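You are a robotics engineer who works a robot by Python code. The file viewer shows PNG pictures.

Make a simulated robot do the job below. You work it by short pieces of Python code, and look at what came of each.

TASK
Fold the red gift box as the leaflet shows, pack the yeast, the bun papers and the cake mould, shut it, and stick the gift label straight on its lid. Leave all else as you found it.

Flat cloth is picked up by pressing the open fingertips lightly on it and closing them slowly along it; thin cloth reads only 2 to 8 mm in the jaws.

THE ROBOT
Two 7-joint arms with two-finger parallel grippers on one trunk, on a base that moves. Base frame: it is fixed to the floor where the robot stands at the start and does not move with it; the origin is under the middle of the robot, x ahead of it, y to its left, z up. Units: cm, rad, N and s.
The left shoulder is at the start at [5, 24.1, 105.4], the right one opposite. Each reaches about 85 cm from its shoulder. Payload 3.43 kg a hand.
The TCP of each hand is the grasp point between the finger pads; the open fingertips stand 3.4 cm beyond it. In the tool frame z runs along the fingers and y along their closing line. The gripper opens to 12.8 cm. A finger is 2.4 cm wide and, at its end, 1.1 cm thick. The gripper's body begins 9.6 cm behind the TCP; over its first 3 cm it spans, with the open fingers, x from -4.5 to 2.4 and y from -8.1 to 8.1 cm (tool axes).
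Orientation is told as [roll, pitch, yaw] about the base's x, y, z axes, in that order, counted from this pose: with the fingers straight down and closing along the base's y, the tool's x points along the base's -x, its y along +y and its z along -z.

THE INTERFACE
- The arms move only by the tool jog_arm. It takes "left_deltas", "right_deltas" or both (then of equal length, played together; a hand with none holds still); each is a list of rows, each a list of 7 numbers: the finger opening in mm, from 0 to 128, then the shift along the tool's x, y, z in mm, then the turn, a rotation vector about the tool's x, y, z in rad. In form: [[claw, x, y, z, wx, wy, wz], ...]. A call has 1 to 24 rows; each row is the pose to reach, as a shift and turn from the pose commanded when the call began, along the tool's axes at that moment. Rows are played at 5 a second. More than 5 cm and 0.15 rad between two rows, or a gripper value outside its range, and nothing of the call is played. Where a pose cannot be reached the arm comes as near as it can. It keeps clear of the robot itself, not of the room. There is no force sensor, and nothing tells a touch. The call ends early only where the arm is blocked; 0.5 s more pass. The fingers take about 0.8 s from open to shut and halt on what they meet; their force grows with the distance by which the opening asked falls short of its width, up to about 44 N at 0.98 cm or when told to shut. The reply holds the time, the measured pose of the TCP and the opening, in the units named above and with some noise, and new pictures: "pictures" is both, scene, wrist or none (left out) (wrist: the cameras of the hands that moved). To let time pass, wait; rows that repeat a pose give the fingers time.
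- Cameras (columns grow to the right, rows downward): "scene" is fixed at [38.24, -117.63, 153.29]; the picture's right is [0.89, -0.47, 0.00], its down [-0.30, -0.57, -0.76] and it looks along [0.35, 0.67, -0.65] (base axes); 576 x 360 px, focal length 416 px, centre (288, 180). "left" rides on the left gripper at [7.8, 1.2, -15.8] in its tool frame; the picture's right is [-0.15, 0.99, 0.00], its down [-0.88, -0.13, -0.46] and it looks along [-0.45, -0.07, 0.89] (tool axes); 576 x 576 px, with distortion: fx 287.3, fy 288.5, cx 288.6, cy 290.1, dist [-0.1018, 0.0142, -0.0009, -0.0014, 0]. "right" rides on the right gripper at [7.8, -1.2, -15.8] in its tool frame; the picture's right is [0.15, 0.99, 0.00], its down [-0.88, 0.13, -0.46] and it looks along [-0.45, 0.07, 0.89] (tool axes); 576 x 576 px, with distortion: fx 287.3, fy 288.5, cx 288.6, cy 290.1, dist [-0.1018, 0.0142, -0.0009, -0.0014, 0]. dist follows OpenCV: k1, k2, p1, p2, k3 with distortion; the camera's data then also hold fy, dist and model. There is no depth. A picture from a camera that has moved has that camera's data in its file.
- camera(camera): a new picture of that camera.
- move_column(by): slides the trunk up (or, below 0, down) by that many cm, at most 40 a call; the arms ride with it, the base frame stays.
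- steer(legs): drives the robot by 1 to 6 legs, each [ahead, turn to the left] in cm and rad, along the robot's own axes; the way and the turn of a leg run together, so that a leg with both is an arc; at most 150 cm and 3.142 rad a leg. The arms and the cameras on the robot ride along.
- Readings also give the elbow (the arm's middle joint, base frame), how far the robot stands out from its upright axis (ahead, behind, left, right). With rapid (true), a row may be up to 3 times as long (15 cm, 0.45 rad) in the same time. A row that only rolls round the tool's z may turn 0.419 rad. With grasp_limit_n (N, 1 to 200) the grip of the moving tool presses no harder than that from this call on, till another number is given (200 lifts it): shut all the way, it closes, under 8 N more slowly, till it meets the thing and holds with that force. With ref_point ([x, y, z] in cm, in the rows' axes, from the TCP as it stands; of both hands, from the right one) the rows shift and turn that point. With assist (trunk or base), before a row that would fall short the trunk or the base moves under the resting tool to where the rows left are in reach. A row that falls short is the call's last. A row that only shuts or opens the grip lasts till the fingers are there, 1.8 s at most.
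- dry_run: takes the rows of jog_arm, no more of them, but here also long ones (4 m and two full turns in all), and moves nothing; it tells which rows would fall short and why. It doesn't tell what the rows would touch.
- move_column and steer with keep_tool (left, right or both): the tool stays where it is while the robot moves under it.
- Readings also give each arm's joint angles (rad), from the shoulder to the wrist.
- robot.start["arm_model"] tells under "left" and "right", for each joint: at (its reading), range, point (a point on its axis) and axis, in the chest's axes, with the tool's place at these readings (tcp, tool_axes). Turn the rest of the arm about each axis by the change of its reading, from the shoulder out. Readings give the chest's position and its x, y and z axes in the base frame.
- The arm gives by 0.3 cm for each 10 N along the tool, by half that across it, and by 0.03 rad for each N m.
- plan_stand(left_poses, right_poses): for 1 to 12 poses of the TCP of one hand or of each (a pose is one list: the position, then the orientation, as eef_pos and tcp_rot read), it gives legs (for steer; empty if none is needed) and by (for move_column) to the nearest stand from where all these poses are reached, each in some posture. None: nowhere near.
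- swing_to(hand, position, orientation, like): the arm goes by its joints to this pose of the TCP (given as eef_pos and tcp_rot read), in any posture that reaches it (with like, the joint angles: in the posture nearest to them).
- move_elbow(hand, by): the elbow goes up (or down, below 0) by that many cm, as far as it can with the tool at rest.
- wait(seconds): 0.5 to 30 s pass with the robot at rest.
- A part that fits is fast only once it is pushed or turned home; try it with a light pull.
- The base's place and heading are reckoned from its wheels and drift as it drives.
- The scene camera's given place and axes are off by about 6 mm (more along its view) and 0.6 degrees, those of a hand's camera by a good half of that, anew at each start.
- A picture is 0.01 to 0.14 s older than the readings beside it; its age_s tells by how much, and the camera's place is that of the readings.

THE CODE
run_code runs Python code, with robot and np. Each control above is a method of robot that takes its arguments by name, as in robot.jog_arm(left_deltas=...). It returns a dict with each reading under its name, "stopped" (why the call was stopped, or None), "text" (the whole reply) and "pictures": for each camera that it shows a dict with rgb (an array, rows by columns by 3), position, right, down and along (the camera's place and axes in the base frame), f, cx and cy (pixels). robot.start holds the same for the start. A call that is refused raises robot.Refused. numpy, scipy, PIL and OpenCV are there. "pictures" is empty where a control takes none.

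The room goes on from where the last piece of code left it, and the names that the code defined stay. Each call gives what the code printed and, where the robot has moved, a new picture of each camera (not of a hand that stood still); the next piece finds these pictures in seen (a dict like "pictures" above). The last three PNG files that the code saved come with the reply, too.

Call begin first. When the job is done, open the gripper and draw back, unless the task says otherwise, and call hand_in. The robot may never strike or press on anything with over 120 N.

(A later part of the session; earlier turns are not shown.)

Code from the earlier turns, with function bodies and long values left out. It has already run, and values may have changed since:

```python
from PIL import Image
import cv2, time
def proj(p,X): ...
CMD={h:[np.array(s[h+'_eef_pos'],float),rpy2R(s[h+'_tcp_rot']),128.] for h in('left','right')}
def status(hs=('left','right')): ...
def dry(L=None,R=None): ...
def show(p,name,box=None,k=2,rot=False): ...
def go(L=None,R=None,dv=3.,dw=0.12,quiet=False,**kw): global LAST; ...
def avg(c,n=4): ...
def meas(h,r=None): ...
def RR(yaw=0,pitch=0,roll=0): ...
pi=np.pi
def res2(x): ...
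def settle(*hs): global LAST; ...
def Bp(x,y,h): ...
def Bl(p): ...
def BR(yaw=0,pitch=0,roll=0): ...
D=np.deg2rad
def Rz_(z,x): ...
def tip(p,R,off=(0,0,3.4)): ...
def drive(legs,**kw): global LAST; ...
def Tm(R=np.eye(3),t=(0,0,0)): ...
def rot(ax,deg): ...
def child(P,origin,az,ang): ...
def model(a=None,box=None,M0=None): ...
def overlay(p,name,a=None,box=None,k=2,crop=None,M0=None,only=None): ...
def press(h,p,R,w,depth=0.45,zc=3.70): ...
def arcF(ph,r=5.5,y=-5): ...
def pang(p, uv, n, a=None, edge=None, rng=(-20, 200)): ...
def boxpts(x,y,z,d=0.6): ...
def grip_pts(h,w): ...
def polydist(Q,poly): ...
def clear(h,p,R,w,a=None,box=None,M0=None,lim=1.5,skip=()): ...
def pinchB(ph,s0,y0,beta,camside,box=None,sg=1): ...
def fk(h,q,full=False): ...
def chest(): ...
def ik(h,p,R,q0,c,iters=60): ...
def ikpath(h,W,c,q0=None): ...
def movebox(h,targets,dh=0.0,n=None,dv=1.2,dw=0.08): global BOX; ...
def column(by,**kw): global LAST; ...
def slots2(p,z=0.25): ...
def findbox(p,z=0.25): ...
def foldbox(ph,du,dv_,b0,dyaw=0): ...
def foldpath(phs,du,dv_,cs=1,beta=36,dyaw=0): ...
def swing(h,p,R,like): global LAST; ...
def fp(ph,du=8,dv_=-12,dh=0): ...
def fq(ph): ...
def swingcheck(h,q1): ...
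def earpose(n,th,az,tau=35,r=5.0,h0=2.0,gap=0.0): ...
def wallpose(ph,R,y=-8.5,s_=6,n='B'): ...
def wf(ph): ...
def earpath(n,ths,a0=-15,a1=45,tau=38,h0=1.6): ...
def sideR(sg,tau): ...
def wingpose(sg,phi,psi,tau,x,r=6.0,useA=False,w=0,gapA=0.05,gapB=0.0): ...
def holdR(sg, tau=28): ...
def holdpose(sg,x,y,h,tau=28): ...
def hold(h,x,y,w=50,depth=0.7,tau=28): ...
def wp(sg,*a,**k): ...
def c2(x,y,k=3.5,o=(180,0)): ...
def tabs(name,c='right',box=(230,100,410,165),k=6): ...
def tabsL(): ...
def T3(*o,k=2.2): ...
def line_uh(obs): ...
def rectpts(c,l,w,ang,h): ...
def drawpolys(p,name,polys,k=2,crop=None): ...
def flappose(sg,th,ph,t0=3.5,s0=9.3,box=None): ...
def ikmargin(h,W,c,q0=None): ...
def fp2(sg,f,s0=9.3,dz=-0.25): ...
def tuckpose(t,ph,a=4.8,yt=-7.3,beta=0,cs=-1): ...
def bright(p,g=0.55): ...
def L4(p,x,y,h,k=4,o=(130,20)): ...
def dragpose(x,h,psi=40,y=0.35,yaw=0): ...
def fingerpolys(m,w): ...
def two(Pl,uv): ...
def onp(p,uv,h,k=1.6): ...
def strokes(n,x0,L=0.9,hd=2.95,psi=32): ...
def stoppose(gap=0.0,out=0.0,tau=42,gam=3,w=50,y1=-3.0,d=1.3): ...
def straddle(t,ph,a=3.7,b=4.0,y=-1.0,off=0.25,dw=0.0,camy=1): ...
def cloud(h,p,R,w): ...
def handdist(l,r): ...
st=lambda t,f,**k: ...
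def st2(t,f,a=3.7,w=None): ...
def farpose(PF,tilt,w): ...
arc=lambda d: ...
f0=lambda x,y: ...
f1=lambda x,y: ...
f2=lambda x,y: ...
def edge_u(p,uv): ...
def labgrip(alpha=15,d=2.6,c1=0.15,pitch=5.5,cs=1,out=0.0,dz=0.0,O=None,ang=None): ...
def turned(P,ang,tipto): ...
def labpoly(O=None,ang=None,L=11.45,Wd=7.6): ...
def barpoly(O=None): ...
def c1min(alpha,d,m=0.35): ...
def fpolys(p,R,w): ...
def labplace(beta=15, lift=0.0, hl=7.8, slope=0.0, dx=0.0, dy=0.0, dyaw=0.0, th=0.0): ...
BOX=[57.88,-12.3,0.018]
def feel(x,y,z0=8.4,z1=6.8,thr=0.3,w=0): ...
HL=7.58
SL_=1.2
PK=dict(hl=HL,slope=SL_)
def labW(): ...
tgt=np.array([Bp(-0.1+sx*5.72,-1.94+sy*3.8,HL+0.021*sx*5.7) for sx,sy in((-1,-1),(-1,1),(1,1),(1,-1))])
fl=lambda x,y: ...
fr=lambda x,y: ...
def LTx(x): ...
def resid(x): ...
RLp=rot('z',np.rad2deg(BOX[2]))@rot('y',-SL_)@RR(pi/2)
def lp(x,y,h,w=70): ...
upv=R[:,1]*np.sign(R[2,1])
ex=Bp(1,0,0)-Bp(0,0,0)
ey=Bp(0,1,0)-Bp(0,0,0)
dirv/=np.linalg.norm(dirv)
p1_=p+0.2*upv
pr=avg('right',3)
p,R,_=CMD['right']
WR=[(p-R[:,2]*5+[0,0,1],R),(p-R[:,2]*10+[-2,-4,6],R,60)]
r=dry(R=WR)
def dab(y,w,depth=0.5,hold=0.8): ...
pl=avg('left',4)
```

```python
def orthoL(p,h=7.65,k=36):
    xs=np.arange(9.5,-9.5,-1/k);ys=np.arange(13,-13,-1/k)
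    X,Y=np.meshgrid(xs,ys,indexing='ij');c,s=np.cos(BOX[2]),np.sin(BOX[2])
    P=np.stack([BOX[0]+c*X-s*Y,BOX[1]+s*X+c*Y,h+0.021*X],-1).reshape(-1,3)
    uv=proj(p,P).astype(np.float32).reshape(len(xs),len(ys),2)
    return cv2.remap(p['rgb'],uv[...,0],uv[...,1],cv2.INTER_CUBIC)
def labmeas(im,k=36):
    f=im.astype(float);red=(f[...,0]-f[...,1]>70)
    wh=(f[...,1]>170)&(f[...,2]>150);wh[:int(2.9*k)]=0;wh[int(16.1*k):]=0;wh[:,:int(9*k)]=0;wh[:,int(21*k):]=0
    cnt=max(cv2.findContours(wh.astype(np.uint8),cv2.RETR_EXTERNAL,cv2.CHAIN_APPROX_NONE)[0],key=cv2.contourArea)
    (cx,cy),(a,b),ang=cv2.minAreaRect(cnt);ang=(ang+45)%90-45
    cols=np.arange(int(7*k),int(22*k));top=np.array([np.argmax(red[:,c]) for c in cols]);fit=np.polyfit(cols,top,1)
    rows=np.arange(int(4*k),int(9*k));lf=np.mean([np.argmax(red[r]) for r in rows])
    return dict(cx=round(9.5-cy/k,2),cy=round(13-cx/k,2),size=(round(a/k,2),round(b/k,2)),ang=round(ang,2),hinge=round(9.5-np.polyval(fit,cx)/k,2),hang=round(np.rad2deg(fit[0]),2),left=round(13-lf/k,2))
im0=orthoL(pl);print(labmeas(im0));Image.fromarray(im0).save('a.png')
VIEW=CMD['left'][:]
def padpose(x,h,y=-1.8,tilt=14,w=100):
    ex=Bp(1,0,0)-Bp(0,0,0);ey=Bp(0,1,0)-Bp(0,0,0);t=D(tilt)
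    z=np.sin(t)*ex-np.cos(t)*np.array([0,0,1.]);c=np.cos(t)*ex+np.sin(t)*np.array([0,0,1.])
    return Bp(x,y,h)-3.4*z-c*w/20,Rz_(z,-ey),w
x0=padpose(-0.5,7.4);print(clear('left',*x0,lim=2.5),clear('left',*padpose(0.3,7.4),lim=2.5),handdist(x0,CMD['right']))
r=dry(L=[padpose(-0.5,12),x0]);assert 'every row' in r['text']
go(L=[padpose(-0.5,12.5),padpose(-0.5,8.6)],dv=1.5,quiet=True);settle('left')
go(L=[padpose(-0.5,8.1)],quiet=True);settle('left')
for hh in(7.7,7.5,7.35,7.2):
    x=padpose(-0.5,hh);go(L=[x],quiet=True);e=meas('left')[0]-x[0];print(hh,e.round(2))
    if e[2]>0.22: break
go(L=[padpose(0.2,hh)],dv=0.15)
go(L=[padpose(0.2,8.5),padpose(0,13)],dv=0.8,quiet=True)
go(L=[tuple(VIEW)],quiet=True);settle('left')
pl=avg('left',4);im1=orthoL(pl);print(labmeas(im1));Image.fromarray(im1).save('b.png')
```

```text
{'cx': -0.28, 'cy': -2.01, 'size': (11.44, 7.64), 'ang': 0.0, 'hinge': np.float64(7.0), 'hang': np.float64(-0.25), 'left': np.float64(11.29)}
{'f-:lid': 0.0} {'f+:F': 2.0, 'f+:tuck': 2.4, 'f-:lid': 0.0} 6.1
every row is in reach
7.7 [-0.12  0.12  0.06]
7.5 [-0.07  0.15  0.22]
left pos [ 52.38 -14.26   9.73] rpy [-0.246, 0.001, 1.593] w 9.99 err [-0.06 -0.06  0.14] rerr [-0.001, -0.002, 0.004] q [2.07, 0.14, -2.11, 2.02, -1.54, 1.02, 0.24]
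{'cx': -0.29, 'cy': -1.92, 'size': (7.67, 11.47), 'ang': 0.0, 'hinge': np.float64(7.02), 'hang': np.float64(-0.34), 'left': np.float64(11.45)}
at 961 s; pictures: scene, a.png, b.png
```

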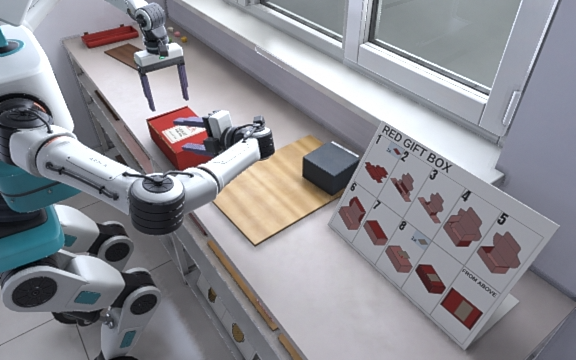

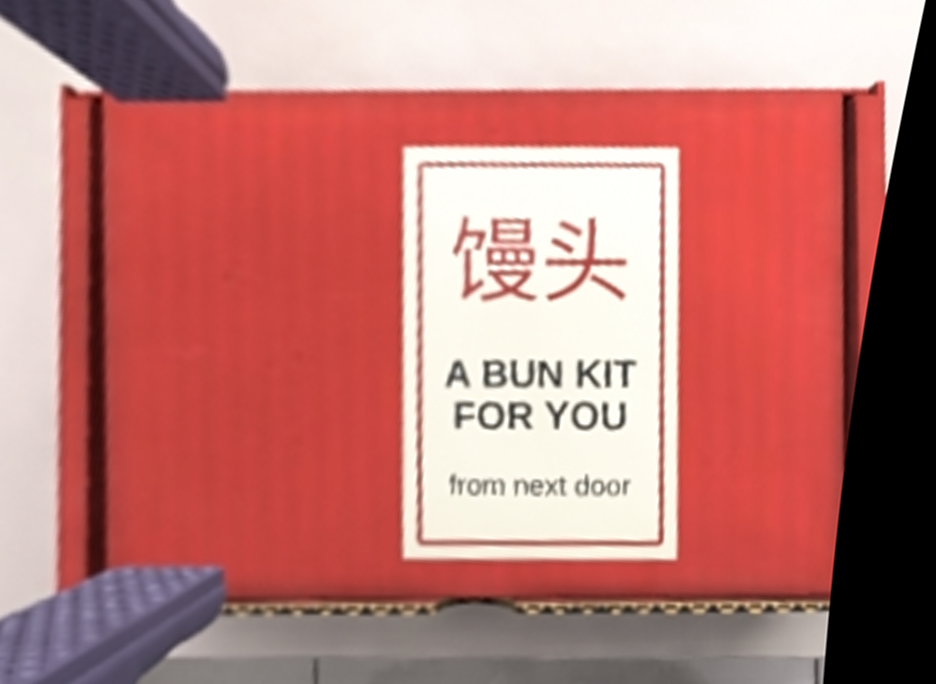

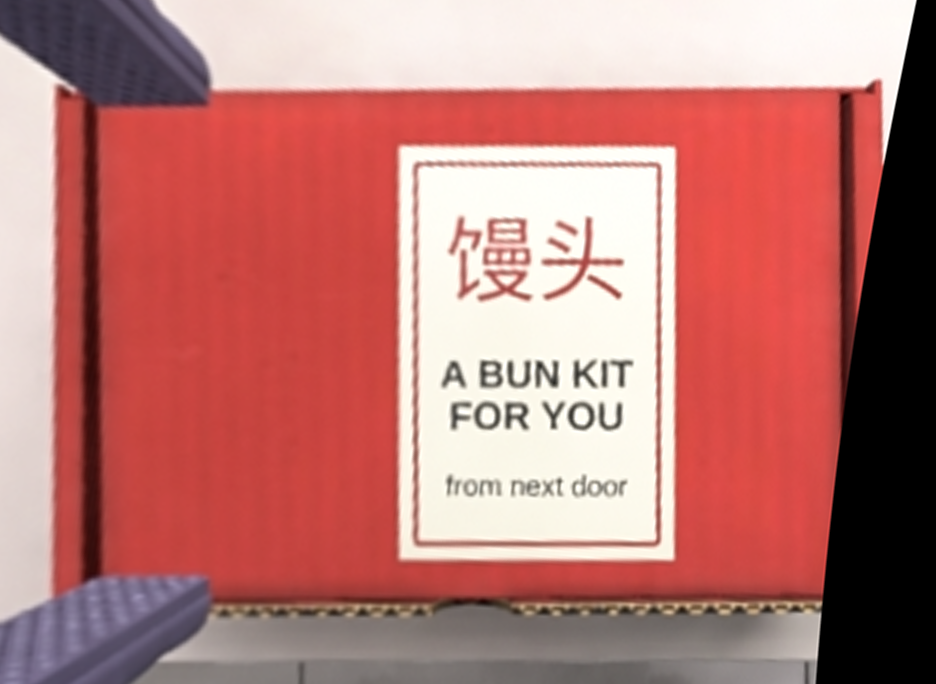

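```python
pp=lambda x,h:padpose(x,h,tilt=30,w=100)
print(clear('left',*pp(-1.5,7.2),lim=2.5),clear('left',*pp(-0.7,7.2),lim=2.5),handdist(pp(-1.5,7.2),CMD['right']))
r=dry(L=[pp(-1.5,14),pp(-1.5,7.2),pp(-0.7,7.2)]);assert 'every row' in r['text']
go(L=[pp(-1.5,15.5),pp(-1.5,8.6)],dv=1.5,quiet=True);settle('left')
go(L=[pp(-1.5,8.1)],quiet=True);settle('left')
for hh in(7.7,7.5,7.35,7.2,7.05):
    x=pp(-1.5,hh);go(L=[x],quiet=True);e=meas('left')[0]-x[0];print(hh,e.round(2))
    if e[2]>0.36: break
go(L=[pp(-0.7,hh)],dv=0.15)
go(L=[pp(-0.7,8.5),pp(-1,15.5)],dv=0.8,quiet=True)
go(L=[tuple(VIEW)],quiet=True);settle('left')
pl=avg('left',4);im2=orthoL(pl);print(labmeas(im2));Image.fromarray(im2).save('b.png')
```

```text
{'f+:table': 1.6, 'f-:lid': 0.0} {'f+:table': 1.6, 'f+:F': 2.0, 'f+:tuck': 2.3, 'f-:lid': 0.0} 8.3
every row is in reach
7.7 [ 0.18  0.07 -0.01]
7.5 [ 0.03 -0.15  0.07]
7.35 [ 0.03 -0.15  0.18]
7.2 [-0.03 -0.    0.43]
left pos [ 51.03 -14.23   7.99] rpy [-0.546, -0.002, 1.587] w 9.97 err [-0.15 -0.01  0.35] rerr [0.002, -0.022, -0.002] q [2.09, -0.04, -2.19, 2.21, -1.99, 1.1, 0.78]
{'cx': -0.32, 'cy': -1.92, 'size': (7.67, 11.47), 'ang': 0.0, 'hinge': np.float64(6.97), 'hang': np.float64(-0.25), 'left': np.float64(11.42)}
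at 973 s; pictures: scene, left, b.png
```

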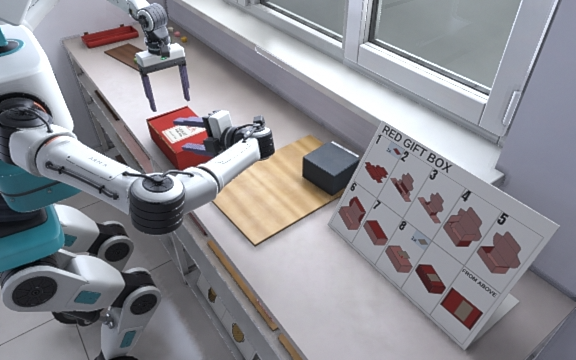

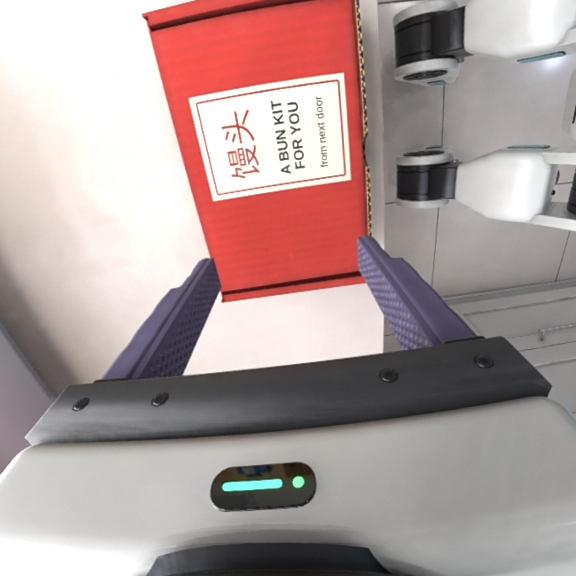

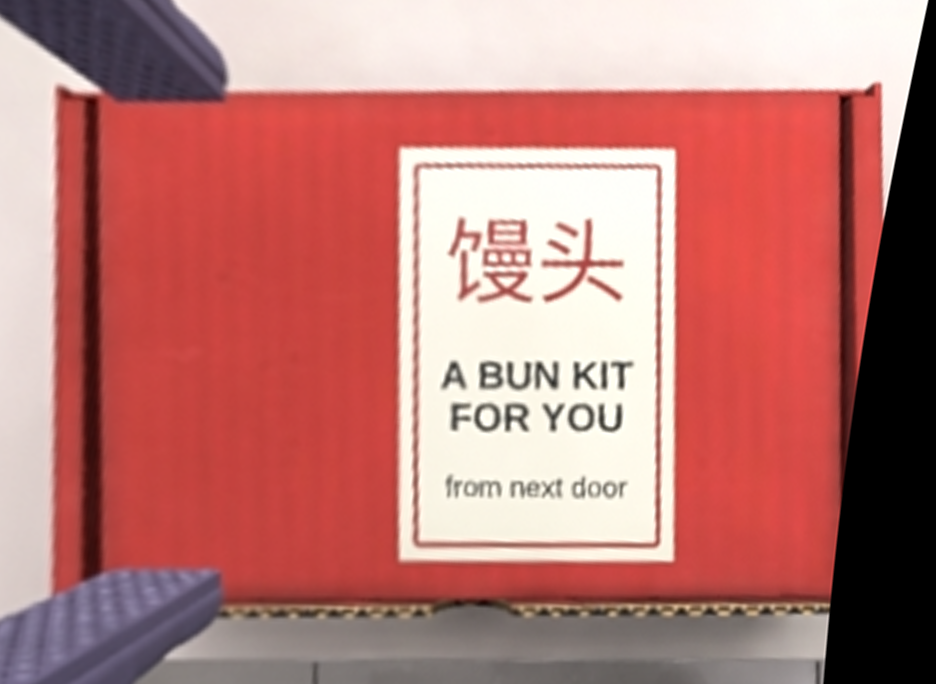

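```python
try:
    status()
except Exception as e:
    print('status err', e)
from PIL import Image
for c in ['scene','left','right']:
    r = robot.camera(camera=c)
    Image.fromarray(r['pictures'][c]['rgb']).save(f'/tmp/f_{c}.png')
print(CMD)
```

```text
left pos [57.67 -6.17 16.34] rpy [0.002, -0.008, 1.591] w 9.97 err [0. 0. 0.] rerr [0.0, 0.0, 0.0] q [2.09, 0.41, -2.06, 1.76, -1.13, 1.26, -0.4]
right pos [ 52.4  -34.29  19.13] rpy [-1.302, -0.059, -2.778] w 6.02 err [ 0.07 -0.09 -0.08] rerr [-0.005, -0.0, -0.001] q [1.3, 1.15, -1.51, 1.61, -0.37, 1.42, -0.09]
{'left': [array([57.67, -6.17, 16.34]), array([[ 0.02, -1.  , -0.  ],
       [-1.  , -0.02,  0.01],
       [-0.01,  0.  , -1.  ]]), 100.0], 'right': [array([ 52.34, -34.21,  19.21]), array([[ 0.93,  0.04, -0.36],
       [ 0.36, -0.26,  0.9 ],
       [-0.06, -0.96, -0.26]]), 60.0]}
at 973 s; pictures: f_scene.png, f_left.png, f_right.png
```

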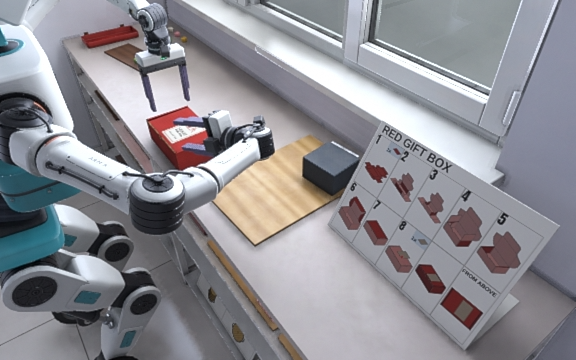

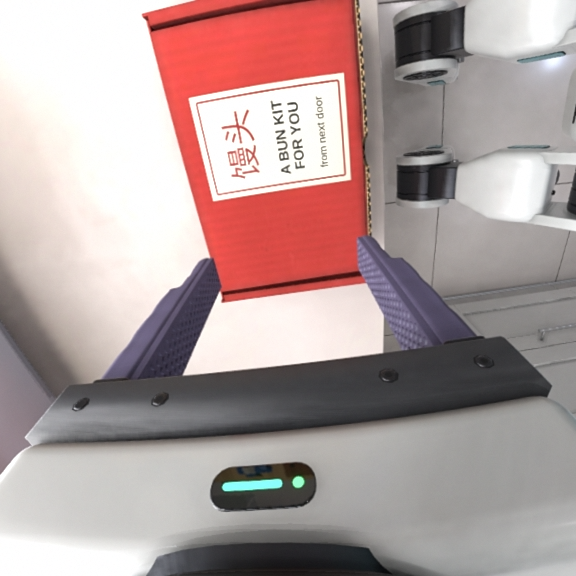

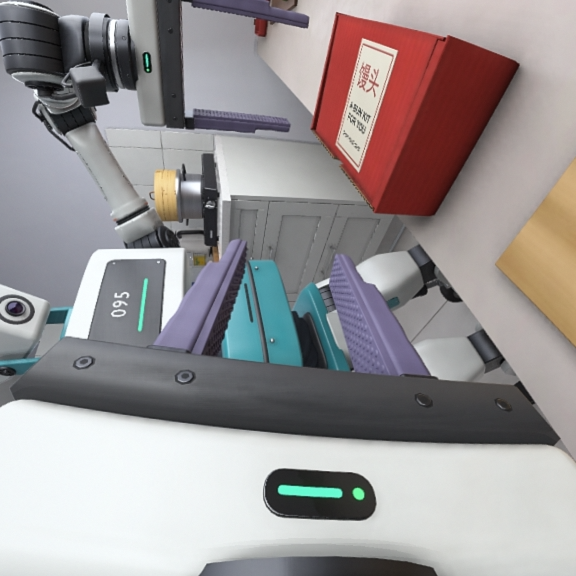

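```python
RL=CMD['left'][1].copy(); RRt=CMD['right'][1].copy()
L=[(np.array([56,-2,24.]),RL,128),(np.array([50,12,30.]),RL,128)]
Rr=[(np.array([52,-38,25.]),RRt,128),(np.array([50,-42,31.]),RRt,128)]
r=dry(L=L,R=Rr)
print(r['text'][:600] if isinstance(r,dict) else r)
```

```text
every row is in reach
every row is in reach
at 973 s; pictures: scene
```

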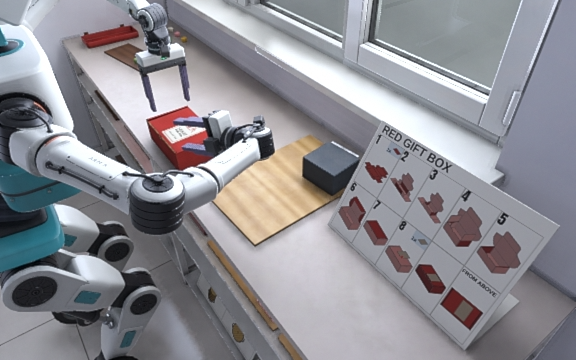

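```python
go(L=L,R=Rr)
robot.wait(seconds=4)
status()
for c in ['scene','left','right']:
    r = robot.camera(camera=c)
    im=Image.fromarray(r['pictures'][c]['rgb'])
    if c=='scene':
        im=im.resize((1152,720),Image.LANCZOS)
    im.save(f'/tmp/g_{c}.png')
```

```text
left pos [49.61 12.42 29.98] rpy [-0.003, -0.005, 1.59] w 12.82 err [-0.39  0.42 -0.02] rerr [-0.003, -0.005, -0.001] q [2.48, 1.03, -2.02, 1.99, -1.03, 1.72, -0.67]
right pos [ 50.09 -41.8   31.  ] rpy [-1.299, -0.058, -2.771] w 12.77 err [ 0.09  0.2  -0.  ] rerr [-0.007, -0.002, 0.006] q [1.47, 1.32, -1.37, 1.6, -0.28, 1.69, 0.14]
left pos [49.61 12.42 29.98] rpy [-0.003, -0.005, 1.59] w 12.82 err [-0.39  0.42 -0.02] rerr [-0.003, -0.005, -0.001] q [2.48, 1.03, -2.02, 1.99, -1.03, 1.72, -0.67]
right pos [ 50.09 -41.8   31.  ] rpy [-1.299, -0.058, -2.771] w 12.77 err [ 0.09  0.2  -0.  ] rerr [-0.007, -0.002, 0.006] q [1.47, 1.32, -1.37, 1.6, -0.28, 1.69, 0.14]
at 979 s; pictures: scene, right, left, g_scene.png, g_left.png, g_right.png
```

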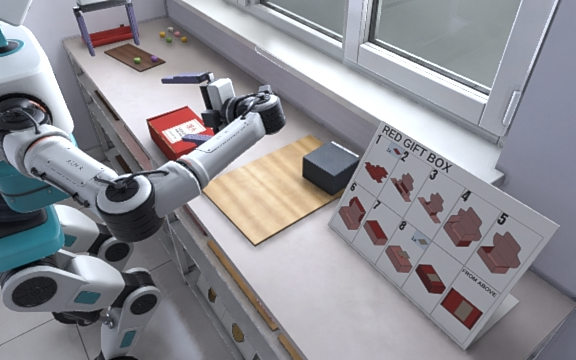

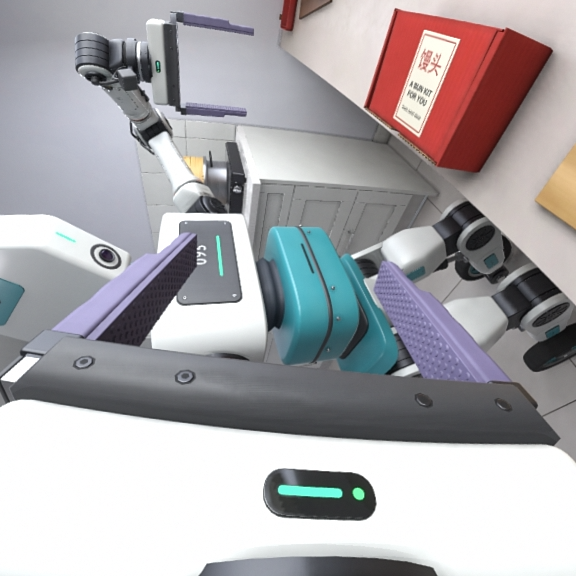

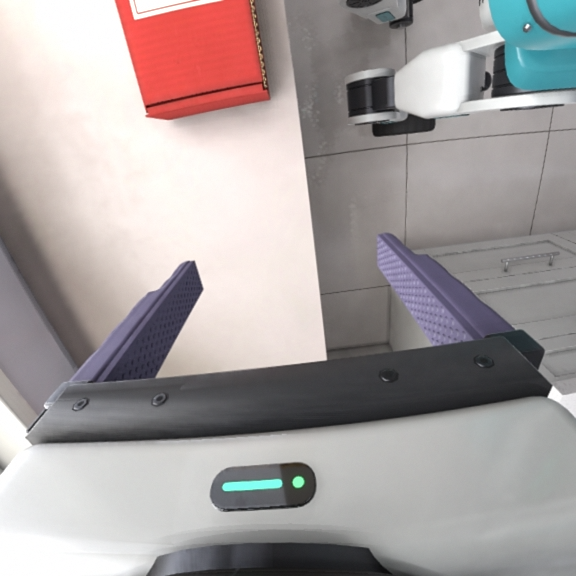

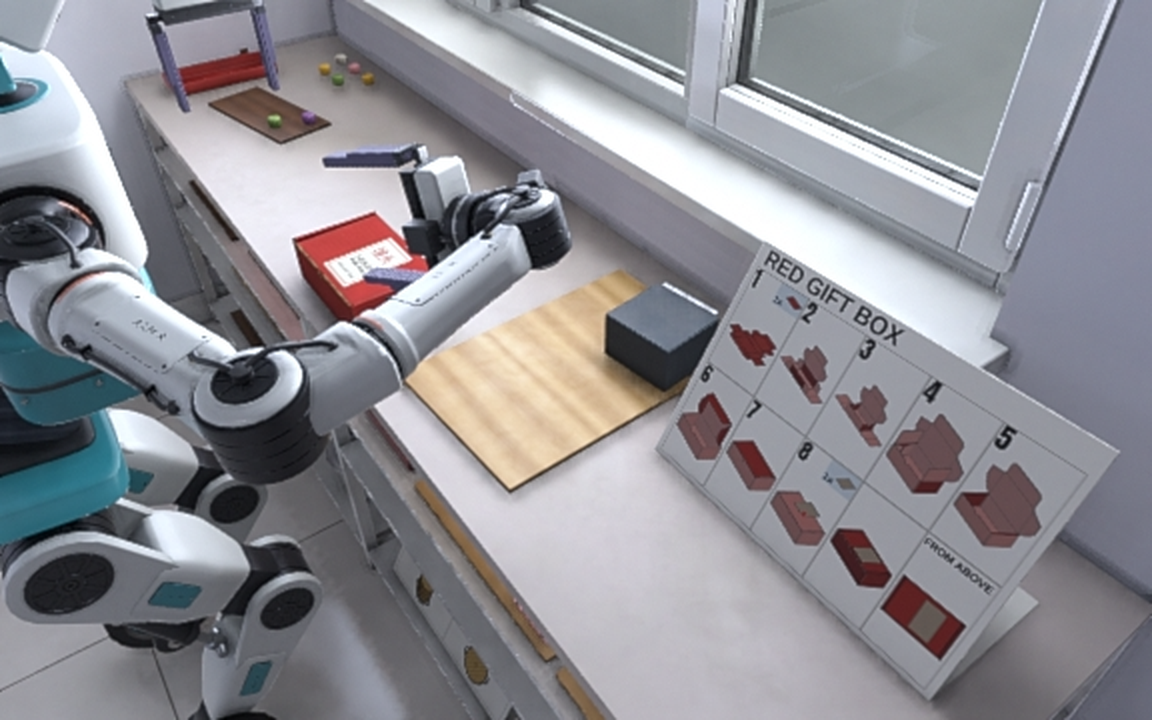

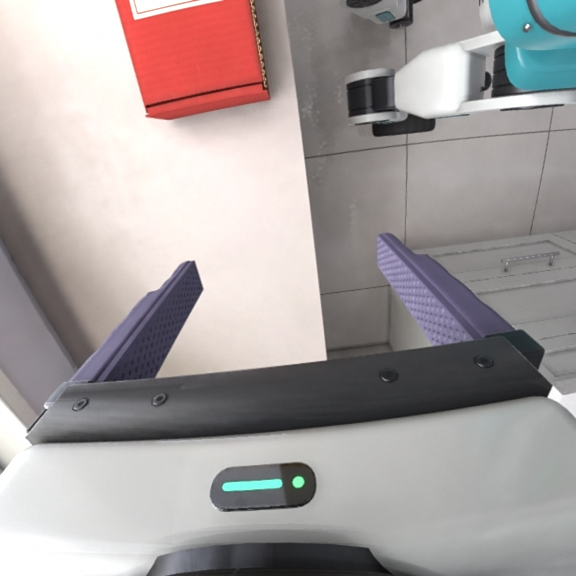

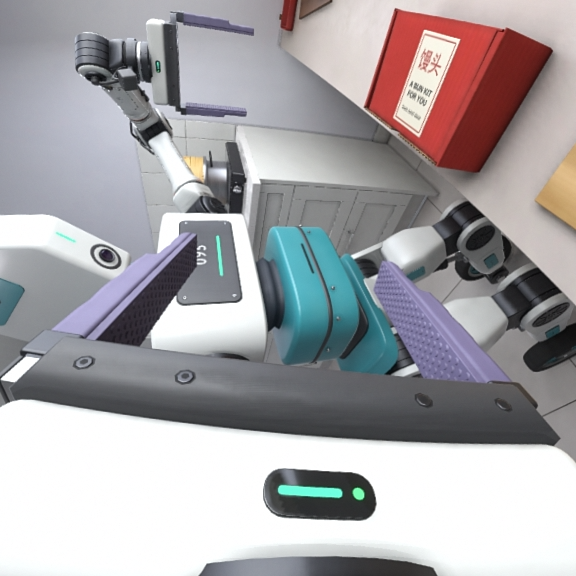

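Request:
hand_in()

```text
Handed in.
```

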